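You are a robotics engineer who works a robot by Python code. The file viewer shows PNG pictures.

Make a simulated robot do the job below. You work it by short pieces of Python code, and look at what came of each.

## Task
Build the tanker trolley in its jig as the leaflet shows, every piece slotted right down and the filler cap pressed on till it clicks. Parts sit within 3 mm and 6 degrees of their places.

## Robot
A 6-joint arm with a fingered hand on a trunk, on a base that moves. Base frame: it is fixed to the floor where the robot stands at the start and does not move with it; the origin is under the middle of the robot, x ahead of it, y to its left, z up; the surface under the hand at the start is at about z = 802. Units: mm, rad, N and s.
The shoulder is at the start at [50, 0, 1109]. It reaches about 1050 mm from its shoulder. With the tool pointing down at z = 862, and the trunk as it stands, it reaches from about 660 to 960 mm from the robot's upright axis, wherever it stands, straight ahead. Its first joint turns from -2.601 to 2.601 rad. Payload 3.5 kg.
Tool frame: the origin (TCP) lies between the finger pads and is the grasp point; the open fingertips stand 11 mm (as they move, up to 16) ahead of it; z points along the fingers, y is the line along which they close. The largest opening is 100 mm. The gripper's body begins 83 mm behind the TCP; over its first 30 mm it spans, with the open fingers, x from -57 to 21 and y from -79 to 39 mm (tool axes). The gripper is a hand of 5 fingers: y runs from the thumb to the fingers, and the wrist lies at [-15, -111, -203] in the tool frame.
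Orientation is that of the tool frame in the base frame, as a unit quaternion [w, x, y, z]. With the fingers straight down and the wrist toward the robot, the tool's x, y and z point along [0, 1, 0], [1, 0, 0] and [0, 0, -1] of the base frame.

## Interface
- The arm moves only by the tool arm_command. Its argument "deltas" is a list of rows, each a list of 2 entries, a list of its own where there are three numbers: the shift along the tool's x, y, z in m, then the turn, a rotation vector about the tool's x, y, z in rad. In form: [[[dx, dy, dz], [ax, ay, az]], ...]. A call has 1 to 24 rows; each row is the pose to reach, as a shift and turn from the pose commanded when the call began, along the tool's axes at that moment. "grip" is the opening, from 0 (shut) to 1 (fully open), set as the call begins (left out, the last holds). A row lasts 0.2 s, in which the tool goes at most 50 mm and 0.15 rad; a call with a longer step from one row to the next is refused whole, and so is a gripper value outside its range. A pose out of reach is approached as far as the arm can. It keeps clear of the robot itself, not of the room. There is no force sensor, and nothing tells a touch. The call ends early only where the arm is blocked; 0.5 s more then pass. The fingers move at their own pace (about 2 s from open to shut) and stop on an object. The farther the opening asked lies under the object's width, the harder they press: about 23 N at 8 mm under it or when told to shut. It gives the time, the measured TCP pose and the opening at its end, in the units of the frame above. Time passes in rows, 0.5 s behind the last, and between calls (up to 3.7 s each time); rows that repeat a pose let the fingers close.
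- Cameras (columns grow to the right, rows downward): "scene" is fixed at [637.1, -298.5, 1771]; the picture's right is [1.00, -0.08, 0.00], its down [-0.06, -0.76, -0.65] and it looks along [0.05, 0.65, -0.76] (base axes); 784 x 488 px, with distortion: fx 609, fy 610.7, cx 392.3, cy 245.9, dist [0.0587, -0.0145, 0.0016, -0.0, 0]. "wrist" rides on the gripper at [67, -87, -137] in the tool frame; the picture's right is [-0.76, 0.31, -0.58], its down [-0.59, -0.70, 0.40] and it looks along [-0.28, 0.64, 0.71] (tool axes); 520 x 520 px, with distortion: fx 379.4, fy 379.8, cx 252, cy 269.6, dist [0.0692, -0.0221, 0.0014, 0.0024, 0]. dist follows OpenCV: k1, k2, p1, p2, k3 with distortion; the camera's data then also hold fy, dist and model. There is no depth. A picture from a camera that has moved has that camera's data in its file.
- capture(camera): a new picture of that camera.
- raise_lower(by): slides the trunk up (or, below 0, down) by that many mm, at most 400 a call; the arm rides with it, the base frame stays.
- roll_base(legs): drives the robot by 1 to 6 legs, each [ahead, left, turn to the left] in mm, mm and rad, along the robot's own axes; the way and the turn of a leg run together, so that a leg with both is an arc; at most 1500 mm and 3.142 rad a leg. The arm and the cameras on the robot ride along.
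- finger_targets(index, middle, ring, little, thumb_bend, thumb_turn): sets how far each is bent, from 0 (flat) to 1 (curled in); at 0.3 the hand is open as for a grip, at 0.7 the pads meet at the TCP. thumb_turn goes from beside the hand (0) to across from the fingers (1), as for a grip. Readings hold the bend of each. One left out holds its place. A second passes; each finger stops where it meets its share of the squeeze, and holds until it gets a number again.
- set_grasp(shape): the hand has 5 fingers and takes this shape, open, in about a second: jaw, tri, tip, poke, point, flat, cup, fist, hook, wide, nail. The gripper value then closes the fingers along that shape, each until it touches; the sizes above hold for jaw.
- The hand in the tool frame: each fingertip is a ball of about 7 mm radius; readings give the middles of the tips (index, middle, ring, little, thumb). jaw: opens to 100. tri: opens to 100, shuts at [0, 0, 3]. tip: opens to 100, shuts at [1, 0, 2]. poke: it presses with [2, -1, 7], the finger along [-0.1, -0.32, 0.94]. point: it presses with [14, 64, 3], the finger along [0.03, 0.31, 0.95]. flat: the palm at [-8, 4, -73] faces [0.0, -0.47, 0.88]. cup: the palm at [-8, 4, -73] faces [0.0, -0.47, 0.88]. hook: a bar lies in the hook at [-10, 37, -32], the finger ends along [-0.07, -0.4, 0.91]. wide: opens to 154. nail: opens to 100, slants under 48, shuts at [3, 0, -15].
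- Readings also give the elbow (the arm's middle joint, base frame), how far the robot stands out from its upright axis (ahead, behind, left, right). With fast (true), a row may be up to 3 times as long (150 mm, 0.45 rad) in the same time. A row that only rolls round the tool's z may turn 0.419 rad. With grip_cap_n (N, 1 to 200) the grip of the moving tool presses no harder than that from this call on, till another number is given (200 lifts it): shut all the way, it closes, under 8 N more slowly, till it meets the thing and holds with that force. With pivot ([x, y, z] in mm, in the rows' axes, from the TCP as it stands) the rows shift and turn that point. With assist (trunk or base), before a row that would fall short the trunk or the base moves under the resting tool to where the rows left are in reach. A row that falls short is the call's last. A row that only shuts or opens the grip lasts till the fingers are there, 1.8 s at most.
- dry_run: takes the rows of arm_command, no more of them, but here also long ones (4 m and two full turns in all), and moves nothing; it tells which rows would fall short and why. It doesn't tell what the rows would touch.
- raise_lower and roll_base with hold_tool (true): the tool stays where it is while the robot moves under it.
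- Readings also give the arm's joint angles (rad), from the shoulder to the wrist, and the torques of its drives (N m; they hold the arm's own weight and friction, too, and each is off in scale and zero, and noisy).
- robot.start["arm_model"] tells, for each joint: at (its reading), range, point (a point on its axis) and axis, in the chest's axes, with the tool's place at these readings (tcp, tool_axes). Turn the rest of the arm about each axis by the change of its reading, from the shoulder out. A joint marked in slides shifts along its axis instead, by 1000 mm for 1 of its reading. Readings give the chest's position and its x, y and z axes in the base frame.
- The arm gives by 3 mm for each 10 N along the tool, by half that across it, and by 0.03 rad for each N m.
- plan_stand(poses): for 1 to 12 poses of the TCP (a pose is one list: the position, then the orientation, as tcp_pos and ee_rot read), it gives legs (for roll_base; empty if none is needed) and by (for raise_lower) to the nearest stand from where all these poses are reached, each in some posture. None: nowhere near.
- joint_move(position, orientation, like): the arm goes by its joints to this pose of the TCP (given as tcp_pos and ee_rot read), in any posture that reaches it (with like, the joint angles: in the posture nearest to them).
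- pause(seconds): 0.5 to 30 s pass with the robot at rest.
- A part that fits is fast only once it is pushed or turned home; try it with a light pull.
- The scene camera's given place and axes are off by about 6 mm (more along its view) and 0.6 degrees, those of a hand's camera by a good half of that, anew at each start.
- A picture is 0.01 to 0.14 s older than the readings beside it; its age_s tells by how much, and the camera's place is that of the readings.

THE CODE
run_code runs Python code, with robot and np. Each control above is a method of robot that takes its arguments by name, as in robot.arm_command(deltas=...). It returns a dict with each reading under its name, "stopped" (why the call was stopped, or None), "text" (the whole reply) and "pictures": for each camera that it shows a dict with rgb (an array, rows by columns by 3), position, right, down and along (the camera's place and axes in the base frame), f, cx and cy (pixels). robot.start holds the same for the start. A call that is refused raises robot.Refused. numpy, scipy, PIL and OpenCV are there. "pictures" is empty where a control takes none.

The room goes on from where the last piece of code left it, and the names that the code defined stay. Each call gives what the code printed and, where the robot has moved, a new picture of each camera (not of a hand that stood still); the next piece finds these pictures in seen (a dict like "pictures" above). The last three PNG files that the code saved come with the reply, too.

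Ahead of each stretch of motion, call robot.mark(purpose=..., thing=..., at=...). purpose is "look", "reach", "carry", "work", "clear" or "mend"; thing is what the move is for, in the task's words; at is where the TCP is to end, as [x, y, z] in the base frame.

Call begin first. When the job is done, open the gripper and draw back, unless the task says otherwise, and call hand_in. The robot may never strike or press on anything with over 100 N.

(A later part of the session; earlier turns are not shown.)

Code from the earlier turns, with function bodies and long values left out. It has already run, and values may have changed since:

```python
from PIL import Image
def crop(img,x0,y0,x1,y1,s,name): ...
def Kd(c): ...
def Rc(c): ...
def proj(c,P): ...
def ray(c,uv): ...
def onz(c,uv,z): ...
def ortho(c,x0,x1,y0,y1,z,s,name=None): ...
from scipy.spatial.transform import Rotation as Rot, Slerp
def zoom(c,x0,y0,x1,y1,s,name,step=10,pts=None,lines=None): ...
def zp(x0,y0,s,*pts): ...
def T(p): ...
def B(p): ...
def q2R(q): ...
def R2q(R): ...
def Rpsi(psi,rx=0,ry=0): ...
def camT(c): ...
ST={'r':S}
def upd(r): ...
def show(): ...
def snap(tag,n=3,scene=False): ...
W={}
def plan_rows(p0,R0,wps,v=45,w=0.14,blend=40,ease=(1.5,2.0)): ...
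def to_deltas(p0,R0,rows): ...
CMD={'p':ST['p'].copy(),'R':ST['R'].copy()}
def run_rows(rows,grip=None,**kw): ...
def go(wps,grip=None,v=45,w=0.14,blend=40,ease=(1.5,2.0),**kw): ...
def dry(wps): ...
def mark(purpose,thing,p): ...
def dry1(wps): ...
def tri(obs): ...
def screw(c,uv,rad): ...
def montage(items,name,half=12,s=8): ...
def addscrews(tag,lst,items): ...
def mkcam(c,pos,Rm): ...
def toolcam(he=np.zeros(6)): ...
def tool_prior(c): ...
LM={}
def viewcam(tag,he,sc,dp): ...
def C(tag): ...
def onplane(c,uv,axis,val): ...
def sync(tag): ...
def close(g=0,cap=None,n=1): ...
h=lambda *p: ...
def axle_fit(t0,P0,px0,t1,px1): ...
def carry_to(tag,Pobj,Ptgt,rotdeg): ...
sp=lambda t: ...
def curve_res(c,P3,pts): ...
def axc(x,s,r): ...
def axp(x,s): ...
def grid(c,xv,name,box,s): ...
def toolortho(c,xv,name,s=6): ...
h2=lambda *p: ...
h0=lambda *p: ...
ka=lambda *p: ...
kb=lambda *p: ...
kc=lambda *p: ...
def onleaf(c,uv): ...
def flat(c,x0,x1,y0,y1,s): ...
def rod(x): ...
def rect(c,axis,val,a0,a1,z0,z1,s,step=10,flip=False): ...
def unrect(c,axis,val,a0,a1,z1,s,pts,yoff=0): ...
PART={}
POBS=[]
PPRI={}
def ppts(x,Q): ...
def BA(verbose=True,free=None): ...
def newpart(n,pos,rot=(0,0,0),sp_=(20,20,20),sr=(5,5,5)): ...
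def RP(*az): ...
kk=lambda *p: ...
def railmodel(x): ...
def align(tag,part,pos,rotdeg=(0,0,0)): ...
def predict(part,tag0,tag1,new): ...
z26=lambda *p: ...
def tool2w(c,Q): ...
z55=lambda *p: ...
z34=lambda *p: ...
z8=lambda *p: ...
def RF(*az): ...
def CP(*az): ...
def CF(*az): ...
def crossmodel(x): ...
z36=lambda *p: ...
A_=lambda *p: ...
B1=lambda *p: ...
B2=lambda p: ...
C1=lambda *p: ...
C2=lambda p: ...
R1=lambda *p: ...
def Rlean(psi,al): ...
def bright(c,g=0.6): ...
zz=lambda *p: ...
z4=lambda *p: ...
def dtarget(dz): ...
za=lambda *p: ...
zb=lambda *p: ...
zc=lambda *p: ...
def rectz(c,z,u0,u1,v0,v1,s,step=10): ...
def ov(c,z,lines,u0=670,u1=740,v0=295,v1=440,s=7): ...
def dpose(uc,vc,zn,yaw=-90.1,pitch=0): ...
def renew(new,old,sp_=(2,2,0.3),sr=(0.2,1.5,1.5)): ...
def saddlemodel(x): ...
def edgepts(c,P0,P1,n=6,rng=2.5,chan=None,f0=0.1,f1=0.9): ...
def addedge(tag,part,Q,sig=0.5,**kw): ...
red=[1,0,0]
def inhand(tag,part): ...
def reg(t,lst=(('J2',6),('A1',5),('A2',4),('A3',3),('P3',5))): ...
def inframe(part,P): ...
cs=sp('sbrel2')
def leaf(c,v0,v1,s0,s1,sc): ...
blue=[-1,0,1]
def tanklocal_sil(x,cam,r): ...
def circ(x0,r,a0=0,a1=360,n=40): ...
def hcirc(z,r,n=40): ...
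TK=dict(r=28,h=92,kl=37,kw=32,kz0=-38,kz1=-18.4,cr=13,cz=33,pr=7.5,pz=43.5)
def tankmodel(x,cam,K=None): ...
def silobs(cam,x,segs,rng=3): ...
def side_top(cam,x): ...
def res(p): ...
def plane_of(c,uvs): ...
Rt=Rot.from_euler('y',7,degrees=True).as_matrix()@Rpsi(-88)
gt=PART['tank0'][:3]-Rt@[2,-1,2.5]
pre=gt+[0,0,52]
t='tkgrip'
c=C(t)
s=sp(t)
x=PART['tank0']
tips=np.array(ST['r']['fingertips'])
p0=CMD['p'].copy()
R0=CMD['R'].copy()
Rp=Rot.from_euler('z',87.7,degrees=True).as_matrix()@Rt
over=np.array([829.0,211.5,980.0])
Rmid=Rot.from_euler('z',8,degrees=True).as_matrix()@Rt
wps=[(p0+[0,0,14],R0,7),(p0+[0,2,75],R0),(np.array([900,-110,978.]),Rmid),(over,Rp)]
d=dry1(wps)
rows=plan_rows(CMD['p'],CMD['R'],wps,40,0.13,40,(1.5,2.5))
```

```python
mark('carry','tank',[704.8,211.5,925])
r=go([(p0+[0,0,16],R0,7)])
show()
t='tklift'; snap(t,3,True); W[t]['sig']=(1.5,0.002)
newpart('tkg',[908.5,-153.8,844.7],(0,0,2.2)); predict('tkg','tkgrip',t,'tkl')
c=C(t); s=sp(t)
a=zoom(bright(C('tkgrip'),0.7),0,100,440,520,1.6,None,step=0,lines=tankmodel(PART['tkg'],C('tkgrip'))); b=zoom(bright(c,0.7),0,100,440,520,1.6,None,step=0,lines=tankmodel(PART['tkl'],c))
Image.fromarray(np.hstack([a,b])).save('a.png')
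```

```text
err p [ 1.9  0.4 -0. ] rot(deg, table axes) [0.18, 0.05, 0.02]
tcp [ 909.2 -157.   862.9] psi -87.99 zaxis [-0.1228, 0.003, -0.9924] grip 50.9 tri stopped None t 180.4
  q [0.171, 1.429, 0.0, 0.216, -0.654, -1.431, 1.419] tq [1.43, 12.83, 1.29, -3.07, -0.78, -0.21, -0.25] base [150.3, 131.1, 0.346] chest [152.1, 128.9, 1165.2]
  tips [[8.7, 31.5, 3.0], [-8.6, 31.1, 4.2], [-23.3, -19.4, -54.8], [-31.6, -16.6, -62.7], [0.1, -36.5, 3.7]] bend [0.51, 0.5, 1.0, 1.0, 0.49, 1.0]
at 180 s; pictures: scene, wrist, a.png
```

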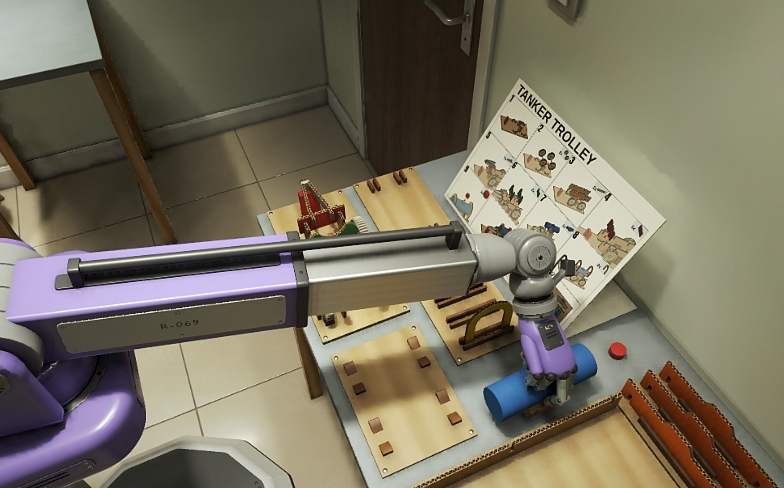

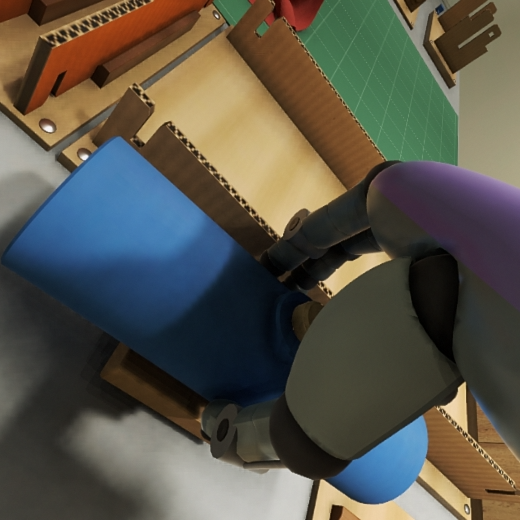

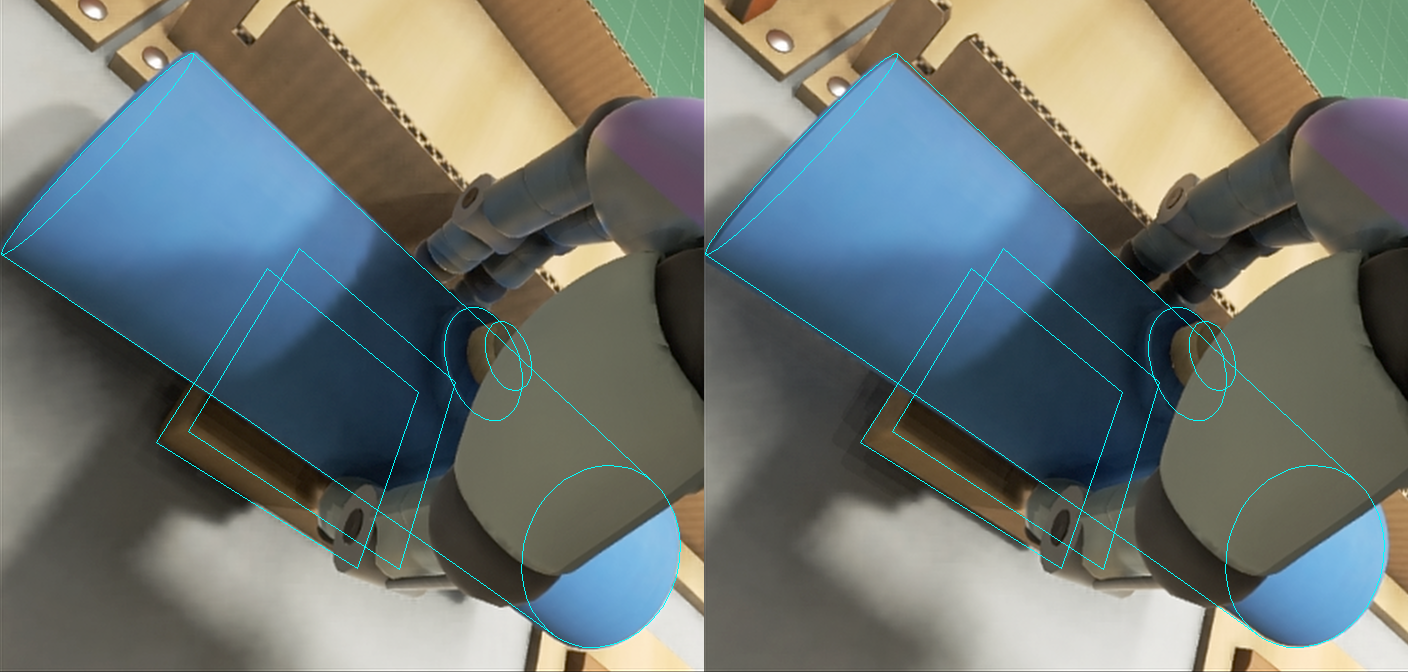

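```python
wps=[(p0+[0,2,80],R0),(np.array([900,-110,978.]),Rmid),(over,Rp)]
r=go(wps,v=40,w=0.13,blend=40,ease=(1.5,2.5))
show()
t='tkside'; snap(t,3,True); W[t]['sig']=(1.5,0.002)
predict('tkl','tklift',t,'tks'); c=C(t); s=sp(t)
print(PART['tks'][:3],np.degrees(PART['tks'][3:]))
zoom(bright(c,0.7),0,0,520,520,2,'a.png',step=20,lines=tankmodel(PART['tks'],c))
zoom(bright(s,0.7),280,150,470,340,5,'b.png',step=10,lines=[proj(s,saddlemodel(PART[k])[0]) for k in('sseat','tseat')]+tankmodel(PART['tks'],s))
```

```text
err p [ 2.1 -2.1  0.5] rot(deg, table axes) [0.44, -0.11, 0.0]
tcp [831.1 209.4 980.5] psi -0.31 zaxis [-0.003, -0.1142, -0.9935] grip 50.9 tri stopped None t 184.9
  q [-0.298, 1.609, 0.0, 0.026, -0.318, -1.03, 0.349] tq [1.31, 9.96, 1.08, 0.84, -0.37, 0.69, -0.23] base [150.3, 131.1, 0.346] chest [151.1, 127.8, 1166.1]
  tips [[8.7, 31.5, 3.0], [-8.6, 31.1, 4.2], [-23.3, -19.4, -54.8], [-31.6, -16.6, -62.7], [0.6, -36.2, 3.3]] bend [0.51, 0.5, 1.0, 1.0, 0.49, 1.0]
[827.9 210.6 978.5] [ 0.  -0.6 89.9]
at 185 s; pictures: scene, wrist, a.png, b.png
```

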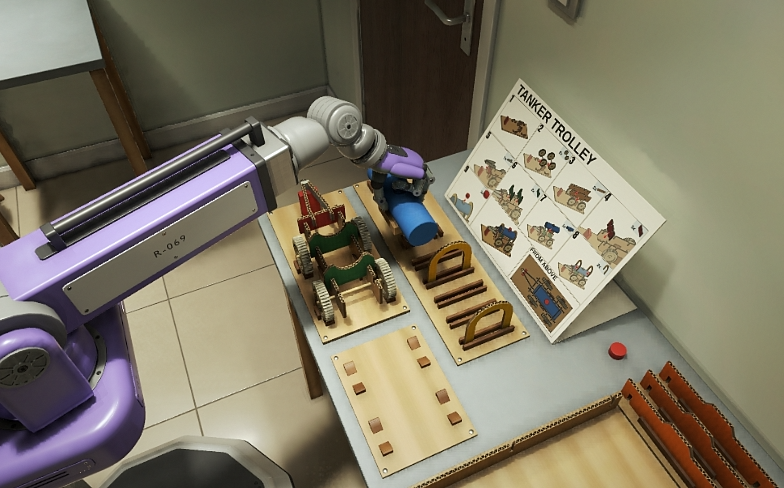

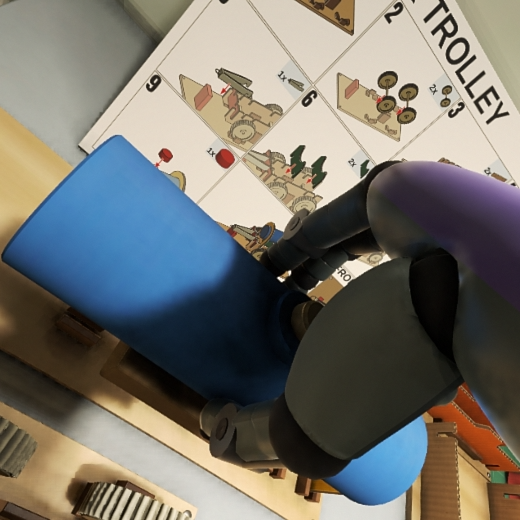

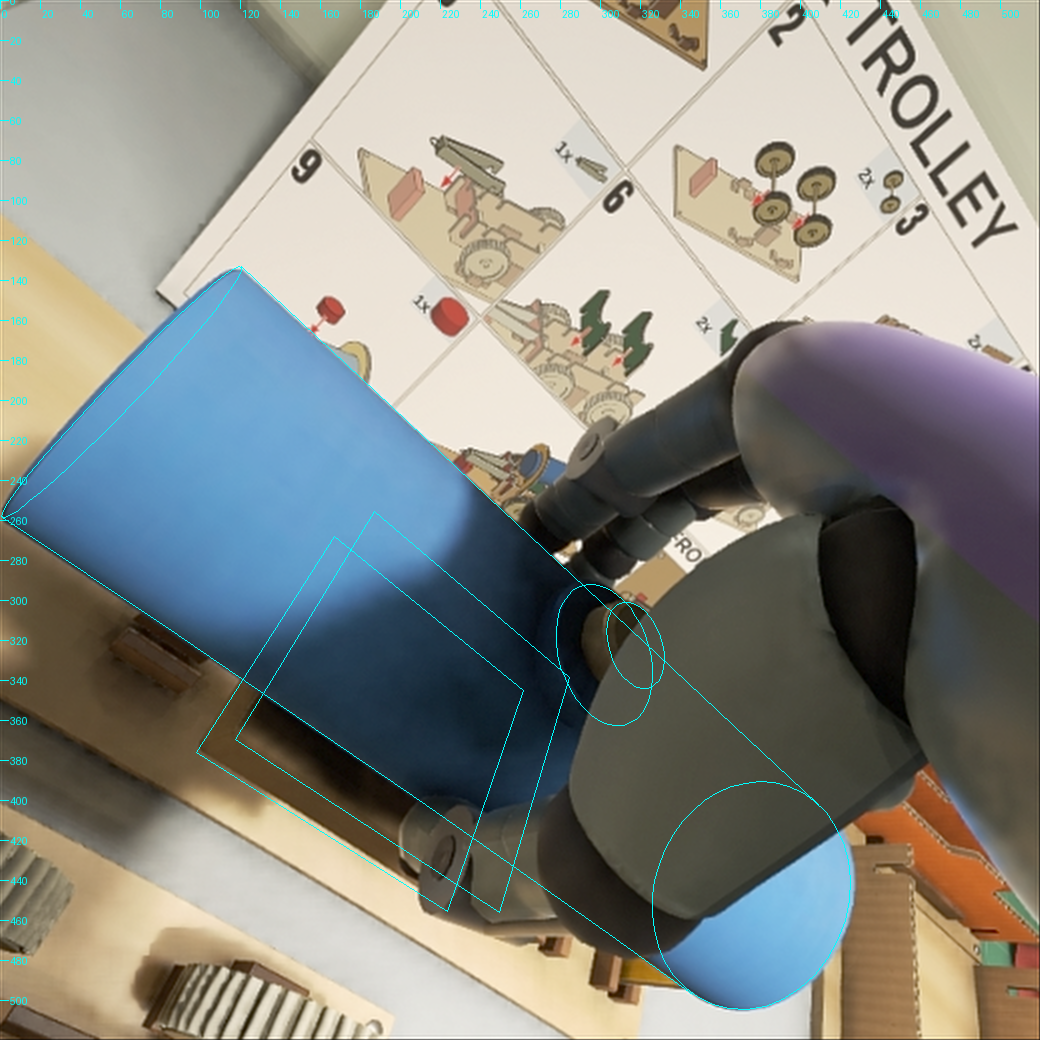

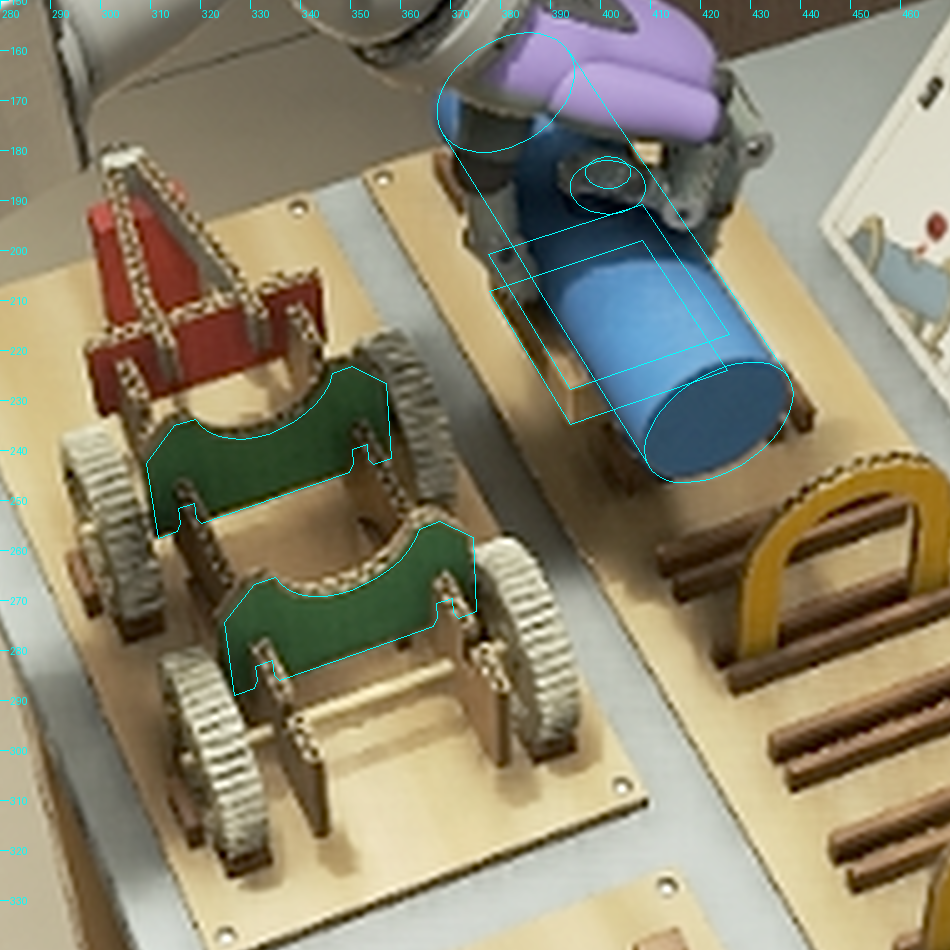

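```python
r=upd(robot.roll_base(legs=[[-123,0,0]])); print(r['stopped']); show()
t='tkover'; snap(t,5,True); W[t]['sig']=(2.0,0.003)
predict('tks','tkside',t,'tko'); c=C(t); s=sp(t)
print(PART['tko'][:3],np.degrees(PART['tko'][3:]))
names=[n for n in LM]; uv=proj(c,[LM[n] for n in names])
print({n:np.round(a,1).tolist() for n,a in zip(names,uv) if 0<a[0]<520 and 0<a[1]<520})
zoom(bright(c,0.6),0,0,520,520,2,'a.png',step=20,lines=tankmodel(PART['tko'],c)+[proj(c,l) for k in('sseat','tseat') for l in saddlemodel(PART[k])],pts=uv)
zoom(bright(s,0.7),280,170,420,340,6,'b.png',step=10,lines=[proj(s,saddlemodel(PART[k])[0]) for k in('sseat','tseat')]+tankmodel(PART['tko'],s))
```

```text
None
tcp [707.5 210.4 981.1] psi -0.31 zaxis [-0.003, -0.1142, -0.9935] grip 50.9 tri stopped None t 186.4
  q [-0.298, 1.609, 0.0, 0.026, -0.318, -1.03, 0.349] tq [1.24, 9.81, 1.03, 0.32, -0.41, 0.63, -0.22] base [35.2, 88.9, 0.341] chest [36.1, 88.2, 1166.3]
  tips [[8.7, 31.5, 3.0], [-9.7, 31.3, 3.3], [-23.3, -19.4, -54.8], [-31.6, -16.6, -62.7], [-0.6, -35.6, 3.3]] bend [0.51, 0.5, 1.0, 1.0, 0.49, 1.0]
[704.8 211.  979.4] [-0.1 -0.6 89.9]
{'A2': [391.5, 493.4], 'J2': [239.4, 371.3], 'P1': [33.1, 3.1], 'P2': [348.8, 313.8], 'P3': [333.1, 403.2], 'g1': [78.0, 464.1], 'c2': [2.5, 443.0], 'g2': [94.5, 435.5], 'g3': [133.9, 368.2], 'A1': [267.9, 398.5], 'h1': [163.4, 240.0], 'h2': [138.7, 219.0], 'h3': [206.5, 283.4], 'g4': [96.1, 342.8], 'k1': [241.9, 312.4], 'k2': [272.9, 338.9], 'k3': [302.9, 363.4]}
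at 186 s; pictures: scene, wrist, a.png, b.png
```

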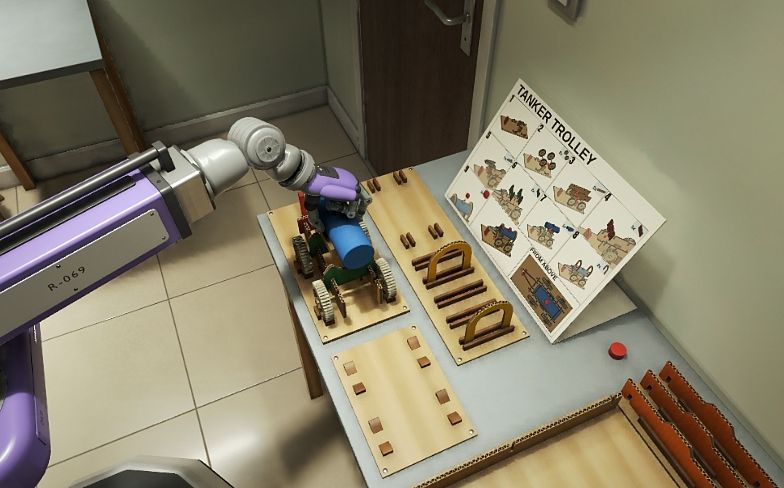

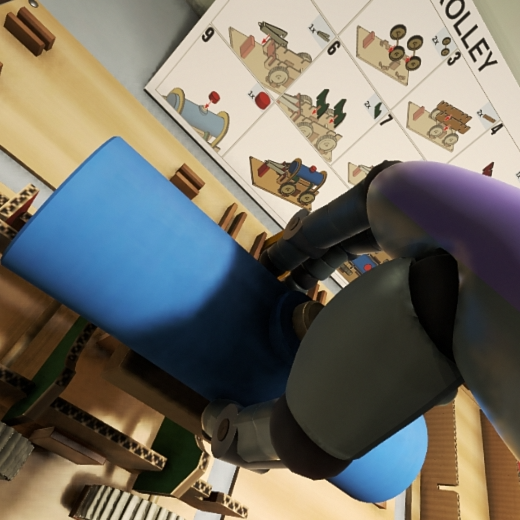

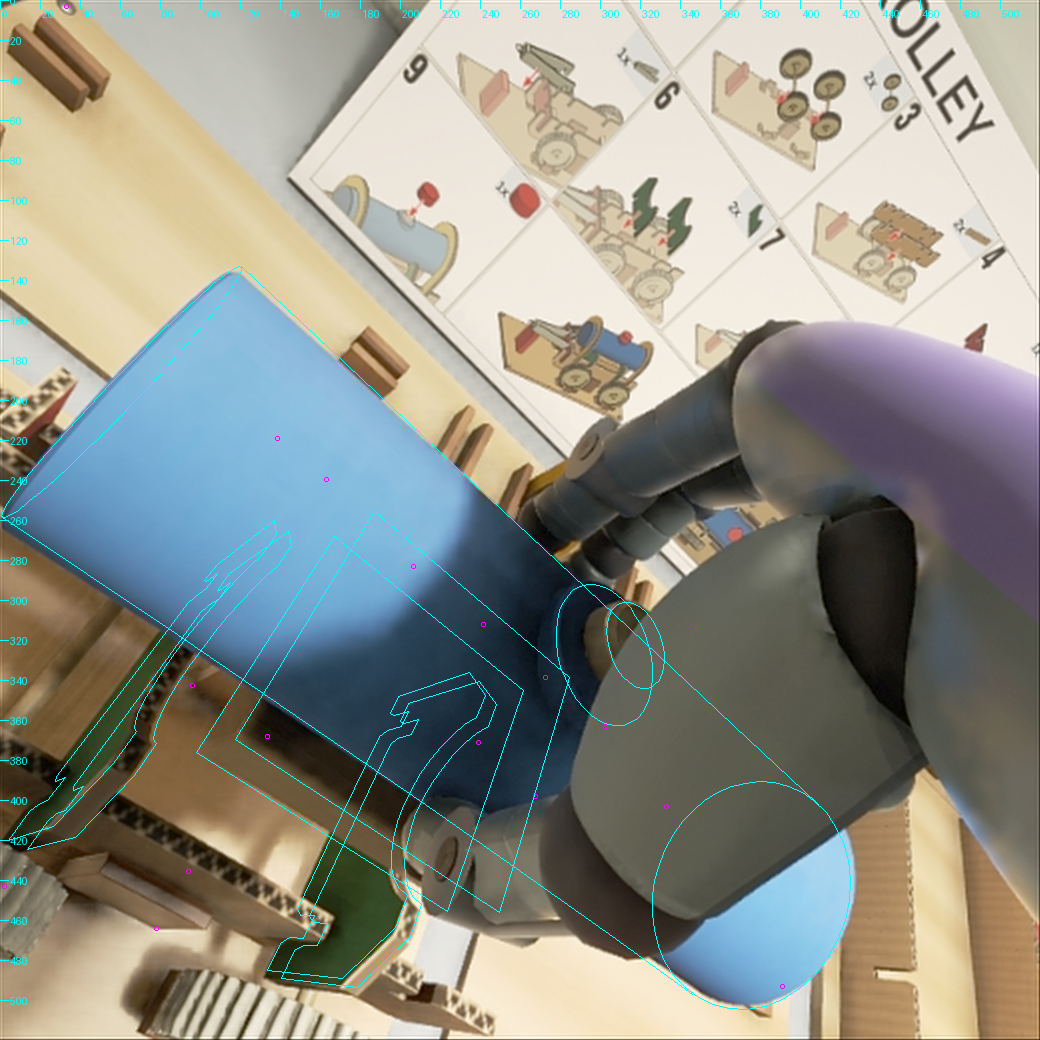

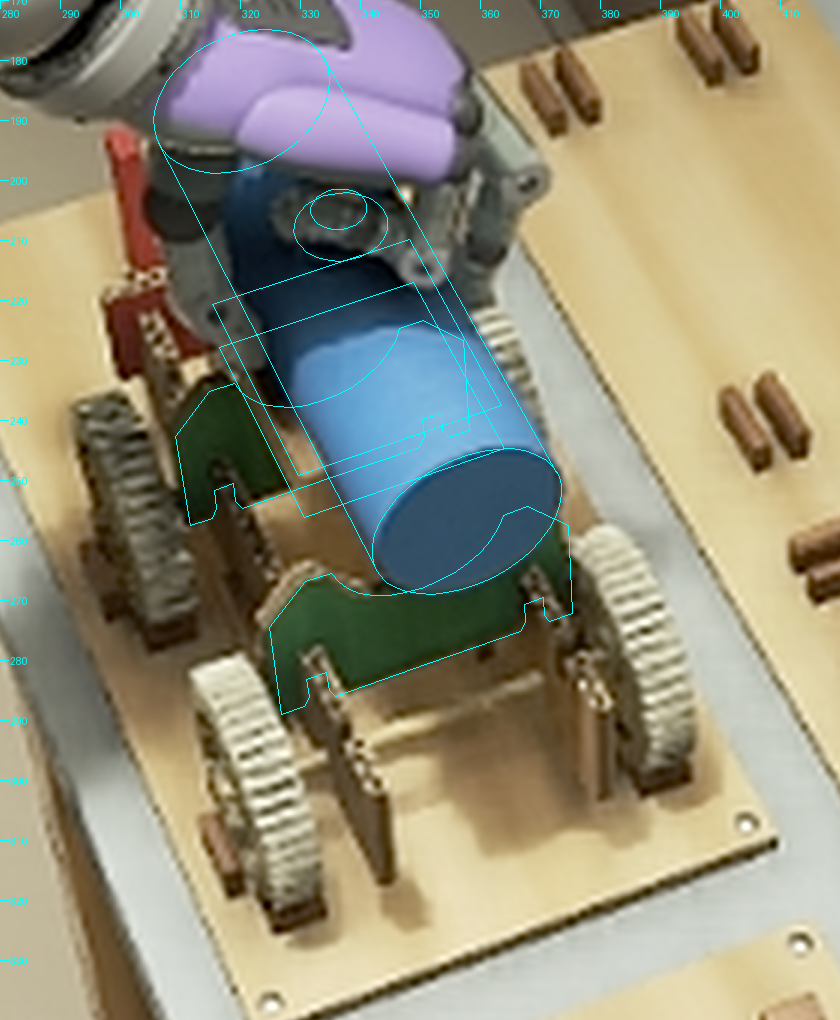

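```python
zoom(bright(c,0.5),0,300,140,440,7.4,'a.png',step=10)
zoom(bright(c,0.5),120,390,260,520,7.4,'b.png',step=10)
zoom(bright(sp('tkside'),0.7),300,215,385,295,12,'c.png',step=10,lines=[proj(s,l) for k in('sseat','tseat') for l in saddlemodel(PART[k])[:1]])
```

```text
at 186 s; pictures: a.png, b.png, c.png
```

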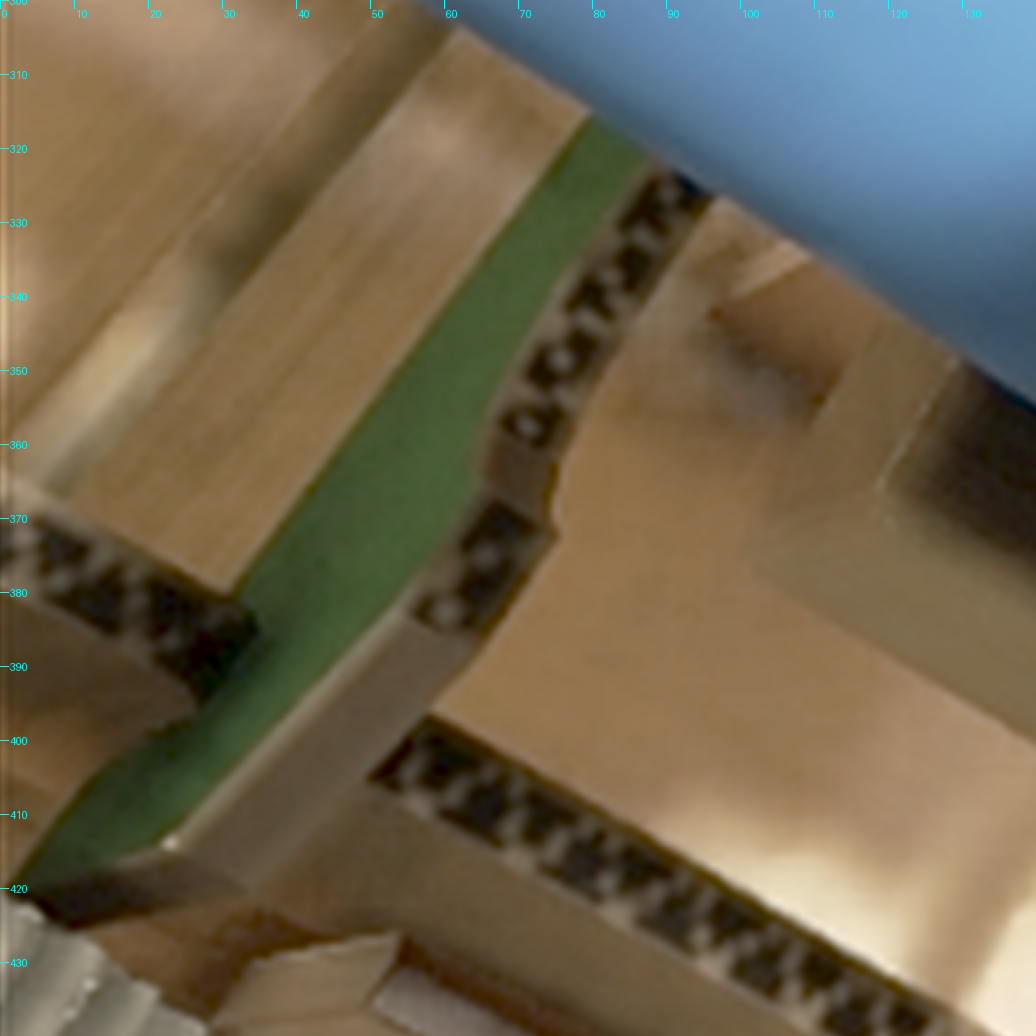

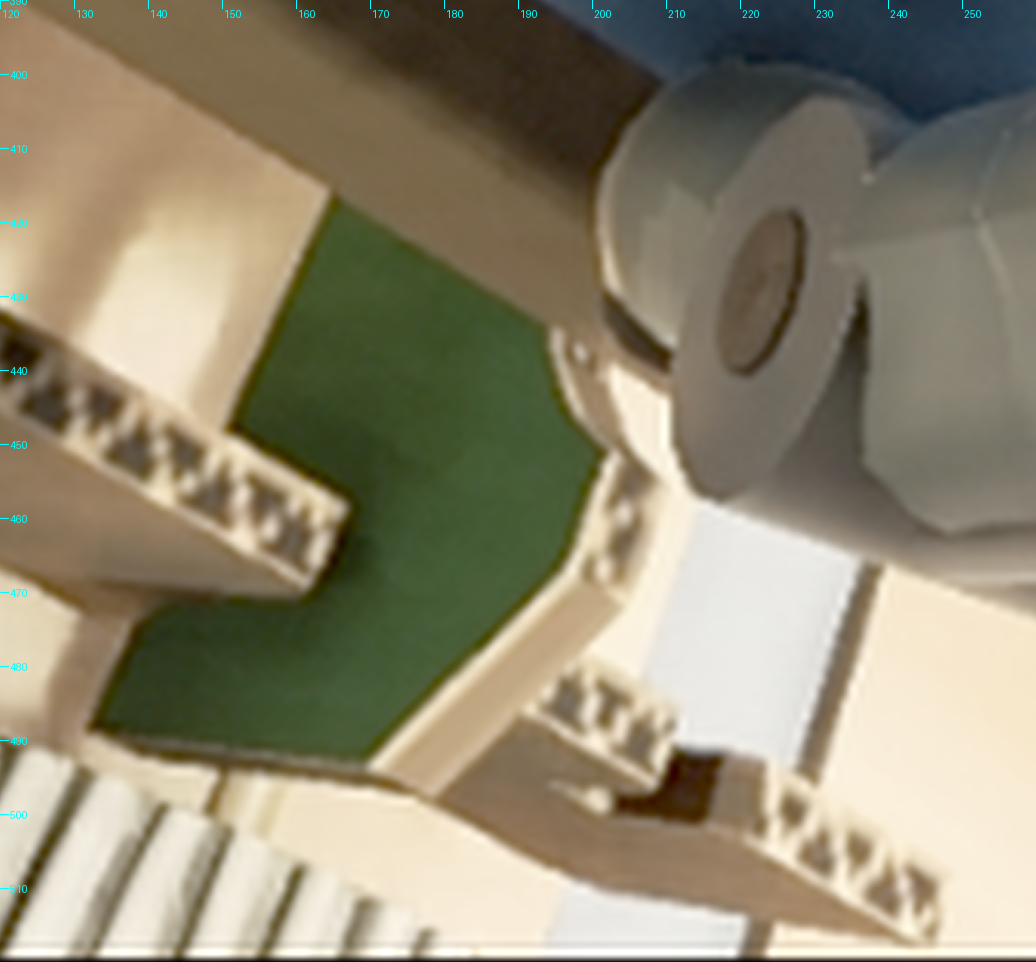

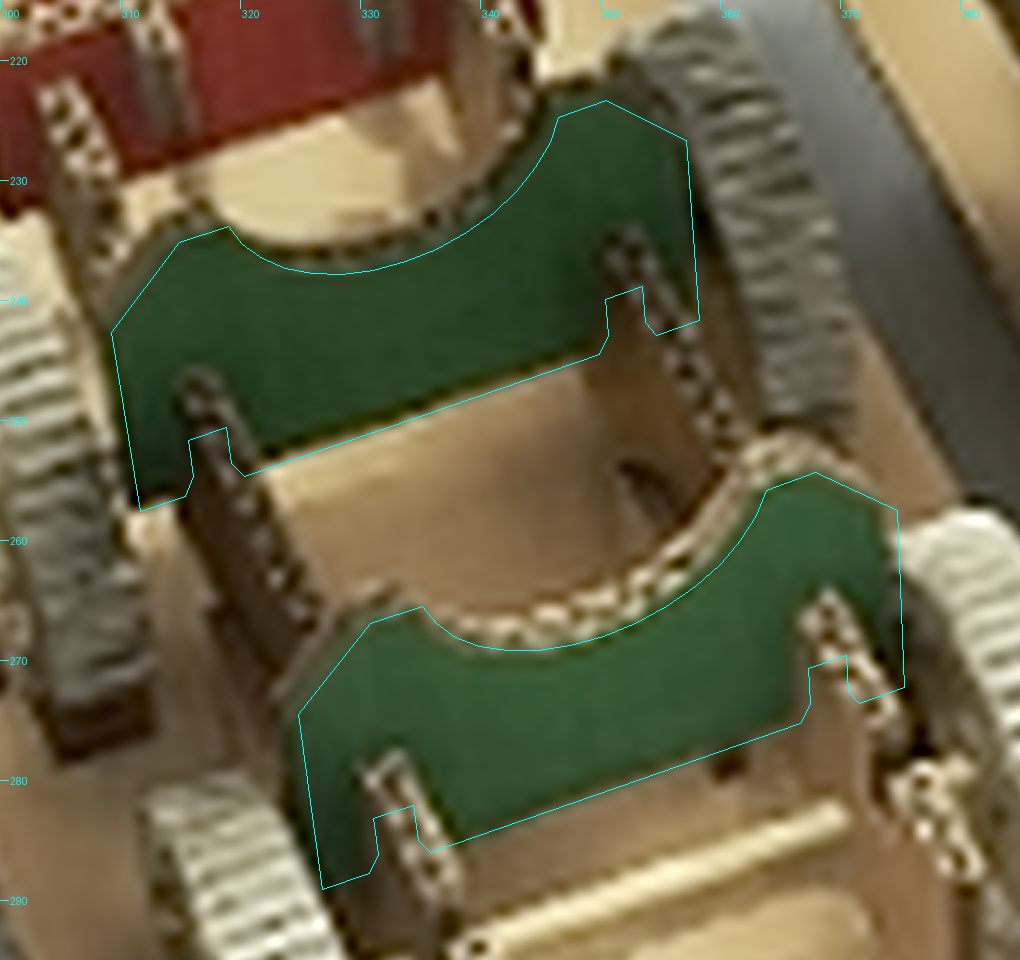

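```python
t='tkover'; c=C(t); s=sp(t)
newpart('sF',[704.8,254.4,856.0],(0,0,-0.3),sp_=(1,1,0.4),sr=(3,0.3,0.6)); newpart('sR',[704.8,170.6,856.0],(0,0,-0.3),sp_=(1,1,0.4),sr=(3,0.3,0.6))
newpart('r2o',[669,212.5,834.1],(-0.3,0,0),sp_=(1,0.8,0.3),sr=(0.2,2,0.6))
SQn=np.vstack([CF((-48.7,0),(-48.7,43.9),(-35.8,59.2),(-27.6,59.2)),CP((-48.7,43.9),(-35.8,59.2),(-27.6,59.2))])
POBS.append((t,'sF',SQn,np.array([(1.5,420),(22.5,414),(54,381.7),(65,366),(33.5,420),(64.5,387.5),(75.5,372)]),0.8))
POBS.append((t,'sR',SQn,np.array([(131.5,489),(169.5,494),(196.5,466),(202,450.7),(179,498),(205,471),(210,455.5)]),0.8))
POBS.append((t,'r2o',np.vstack([RP((-37,52),(-105,52),(-73,52),(37,52)),RF((-37,52),(-105,52),(37,52))]),np.array([(161.5,470),(245,518),(207.5,496.5),(50,405),(167.3,458.5),(248,508),(58,396.3)]),0.9))
for k in('sF','sR'):
    addedge('S:tkside',k,CP((-28,0),(28,0)),chan=red,sig=0.5,n=4,rng=1.2)
POBS.append(('S:tkside','sR',CP((-15,42.2),(0,37.7),(15,42.2)),np.array([(343.5,269.0)]),0.7,'line'))
def addsil(tag,part,segs,sig=0.5,rng=3,n=4):
    cam=sp(tag[2:]) if tag.startswith('S:') else C(tag); x=PART[part]
    for side,(a0,a1) in segs:
        yz=tanklocal_sil(x,cam,TK['r'])[side]; P=ppts(x,[[a0,*yz],[a1,*yz]])
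        uv,off=edgepts(cam,P[0],P[1],n=n,rng=rng,chan=blue); print(tag,side,a0,a1,off)
        POBS.append((tag,part,np.array([[a,*yz] for a in np.linspace(-110,110,12)]),uv,sig,'line'))
def addarc(tag,part,Qs,sig=0.5,rng=3,chan=blue):
    "Qs: list of local points along a visible outline arc"
    cam=sp(tag[2:]) if tag.startswith('S:') else C(tag); P=ppts(PART[part],Qs); pts=[];offs=[]
    for i in range(1,len(P)-2,2):
        uv,off=edgepts(cam,P[i],P[i+1],n=1,rng=rng,chan=chan,f0=0.5,f1=0.5); pts.append(uv[0]); offs.append(off[0])
    print(tag,'arc',offs); POBS.append((tag,part,np.array(Qs),np.array(pts),sig,'line'))
PPRI['tko']=(PART['tko'].copy(),np.r_[3,3,3,np.radians([3,3,3])])
for cam,nm in ((c,'w'),(s,'s')): print(nm,[np.round(a,1) for a in tanklocal_sil(PART['tko'],cam,TK['r'])])
for a in range(0,360,30): print(a,proj(c,ppts(PART['tko'],circ(TK['h'],TK['r'],a,a,1))).round(),proj(c,ppts(PART['tko'],circ(-TK['h'],TK['r'],a,a,1))).round(),proj(s,ppts(PART['tko'],circ(-TK['h'],TK['r'],a,a,1))).round())
```

```text
S:tkside [[-28.0, -3.0, 0.0], [28.0, -3.0, 0.0]] [-0.2 -0.1 -0.3 -0.3]
S:tkside [[-28.0, -3.0, 0.0], [28.0, -3.0, 0.0]] [ 0.1  0.   0.  -0.2]
w [array([-20.5,  19.9]), array([ 26.5, -10.8])]
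s [array([-27.4,   8.2]), array([27.9, -6.2])]
0 [[  4. 252.]] [[365. 504.]] [[342. 263.]]
30 [[ 26. 224.]] [[394. 498.]] [[344. 257.]]
60 [[ 62. 185.]] [[417. 475.]] [[349. 250.]]
90 [[ 96. 151.]] [[425. 442.]] [[357. 246.]]
120 [[117. 134.]] [[418. 413.]] [[365. 245.]]
150 [[120. 136.]] [[399. 395.]] [[371. 247.]]
180 [[110. 152.]] [[376. 391.]] [[374. 252.]]
210 [[ 91. 175.]] [[354. 399.]] [[372. 258.]]
240 [[ 67. 201.]] [[337. 417.]] [[366. 264.]]
270 [[ 41. 227.]] [[327. 442.]] [[359. 268.]]
300 [[ 17. 248.]] [[328. 469.]] [[351. 269.]]
330 [[  3. 259.]] [[341. 493.]] [[345. 267.]]
at 186 s; pictures: none, as the robot has not moved
```

```python
POBS[:]=[o for o in POBS if o[1]!='tko']
addsil(t,'tko',[(0,(25,85)),(1,(45,85))],rng=3.5)
addarc(t,'tko',circ(TK['h'],TK['r'],0,125,14),rng=4)
addarc(t,'tko',circ(-TK['h'],TK['r'],-20,120,16),rng=4)
addsil('S:'+t,'tko',[(0,(-85,-35)),(1,(-85,-50))],rng=2,sig=0.6)
addarc('S:'+t,'tko',circ(-TK['h'],TK['r'],175,345,14),rng=2,sig=0.6)
POBS.append((t,'tko',np.array([[TK['kl'],TK['kw'],TK['kz0']],[TK['kl'],TK['kw'],TK['kz1']]]),np.array([(100.5,376.5),(118,367)]),1.0))
POBS.append((t,'tko',np.array([[-40,TK['kw'],TK['kz0']],[0,TK['kw'],TK['kz0']],[40,TK['kw'],TK['kz0']]]),np.array([(123,390),(163,415),(193,433.5)]),0.6,'line'))
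BA(free=[t,'tko','sF','sR','r2o']); c=C(t)
print(Rot.from_rotvec(PART['tko'][3:]).as_euler('xyz',degrees=True))
print('ears inner faces',ppts(PART['sF'],[[-30,-2.6,59.2],[30,-2.6,59.2]]),ppts(PART['sR'],[[-30,2.6,59.2],[30,2.6,59.2]]))
print('keel',ppts(PART['tko'],[[37,32,-42.5],[37,-32,-42.5],[-37,32,-42.5],[-37,-32,-42.5]]))
print('rail',ppts(PART['r2o'],[[2.6,-37,52],[2.6,37,52]]))
zoom(bright(c,0.6),0,100,440,520,2.4,'a.png',step=20,lines=tankmodel(PART['tko'],c)+[proj(c,l) for k in('sF','sR') for l in saddlemodel(PART[k])])
zoom(bright(s,0.7),300,205,385,295,11,'b.png',step=10,lines=tankmodel(PART['tko'],s))
```

```text
tkover 0 25 85 [-0.1 -0.5 -1.  -2.1]
tkover 1 45 85 [-2.2 -2.9 -3.4 -3.4]
tkover arc [np.float64(-0.7), np.float64(-1.1), np.float64(-1.5), np.float64(-1.7), np.float64(-1.7), np.float64(-1.0)]
tkover arc [np.float64(-2.7), np.float64(-1.9), np.float64(-1.2), np.float64(0.2), np.float64(1.1), np.float64(2.2), np.float64(3.0)]
S:tkover 0 -85 -35 [0.6 0.5 0.4 0.2]
S:tkover 1 -85 -50 [0.6 0.6 0.6 0.5]
S:tkover arc [np.float64(-0.1), np.float64(0.0), np.float64(0.0), np.float64(0.2), np.float64(0.4), np.float64(0.6)]
S:tkover tko [-0.2, -0.2, -0.2, -0.3]
S:tkover tko [-0.1, -0.1, 0.0, -0.0]
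S:tkover tko [0.0, -0.3, -0.5, -0.4, -0.4, -0.3]
S:tkside sF [-0.1, 0.0, -0.2, -0.2]
S:tkside sR [0.1, -0.0, 0.0, -0.2]
S:tkside sR [-0.3]
tkover sF [-0.5, 0.4, 0.8, -0.5, -0.5, 0.6, 0.4, -0.2, 0.5, -0.9, -0.6, 0.7, -0.2, -0.2]
tkover sR [0.5, -0.3, 0.8, -0.8, 0.2, 1.2, 0.7, 0.1, -1.2, -0.7, -1.0, 0.6, -0.2, -0.3]
tkover r2o [1.7, -0.5, 1.0, 0.1, 1.7, -0.2, -1.9, -0.5, 0.2, 1.3, 0.6, 0.7, -2.9, -1.7]
tkover tko [0.1, 0.3, 0.4, -0.0]
tkover tko [-0.3, -0.4, -0.4, 0.3]
tkover tko [-0.1, -0.3, -0.3, -0.1, 0.2, 0.8]
tkover tko [0.1, -0.0, -0.4, -0.1, -0.1, 0.2, 0.4]
tkover tko [-1.4, -0.4, -0.2, 3.4]
tkover tko [0.4, -0.4, -0.4]
cost 39.4
views {'tkover': [-0.0, -0.4, 0.8]}
tko [704.5 210.9 980.9] [-1.6, -1.58, 90.6] sd [0.4 0.4 0.7] [0.27, 0.34, 0.18]
sF [704.3 254.7 856.1] [-0.06, -0.08, -0.3] sd [0.5 0.5 0.4] [0.44, 0.24, 0.46]
sR [703.4 170.5 856.1] [0.5, 0.18, 0.07] sd [0.5 0.5 0.4] [0.59, 0.26, 0.52]
r2o [669.  211.6 833.8] [0.43, -0.77, -0.35] sd [0.9 0.6 0.4] [0.39, 1.05, 0.25]
[-2.   0.  90.6]
ears inner faces [[674.2 252.3 915.3]
 [734.2 252.  915.4]] [[673.6 172.6 915.4]
 [733.6 172.7 915.3]]
keel [[673.6 247.5 937.3]
 [737.6 248.2 939.5]
 [674.4 173.5 937.3]
 [738.4 174.2 939.6]]
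rail [[670.7 174.2 885.5]
 [671.1 248.2 886.1]]
at 186 s; pictures: a.png, b.png
```

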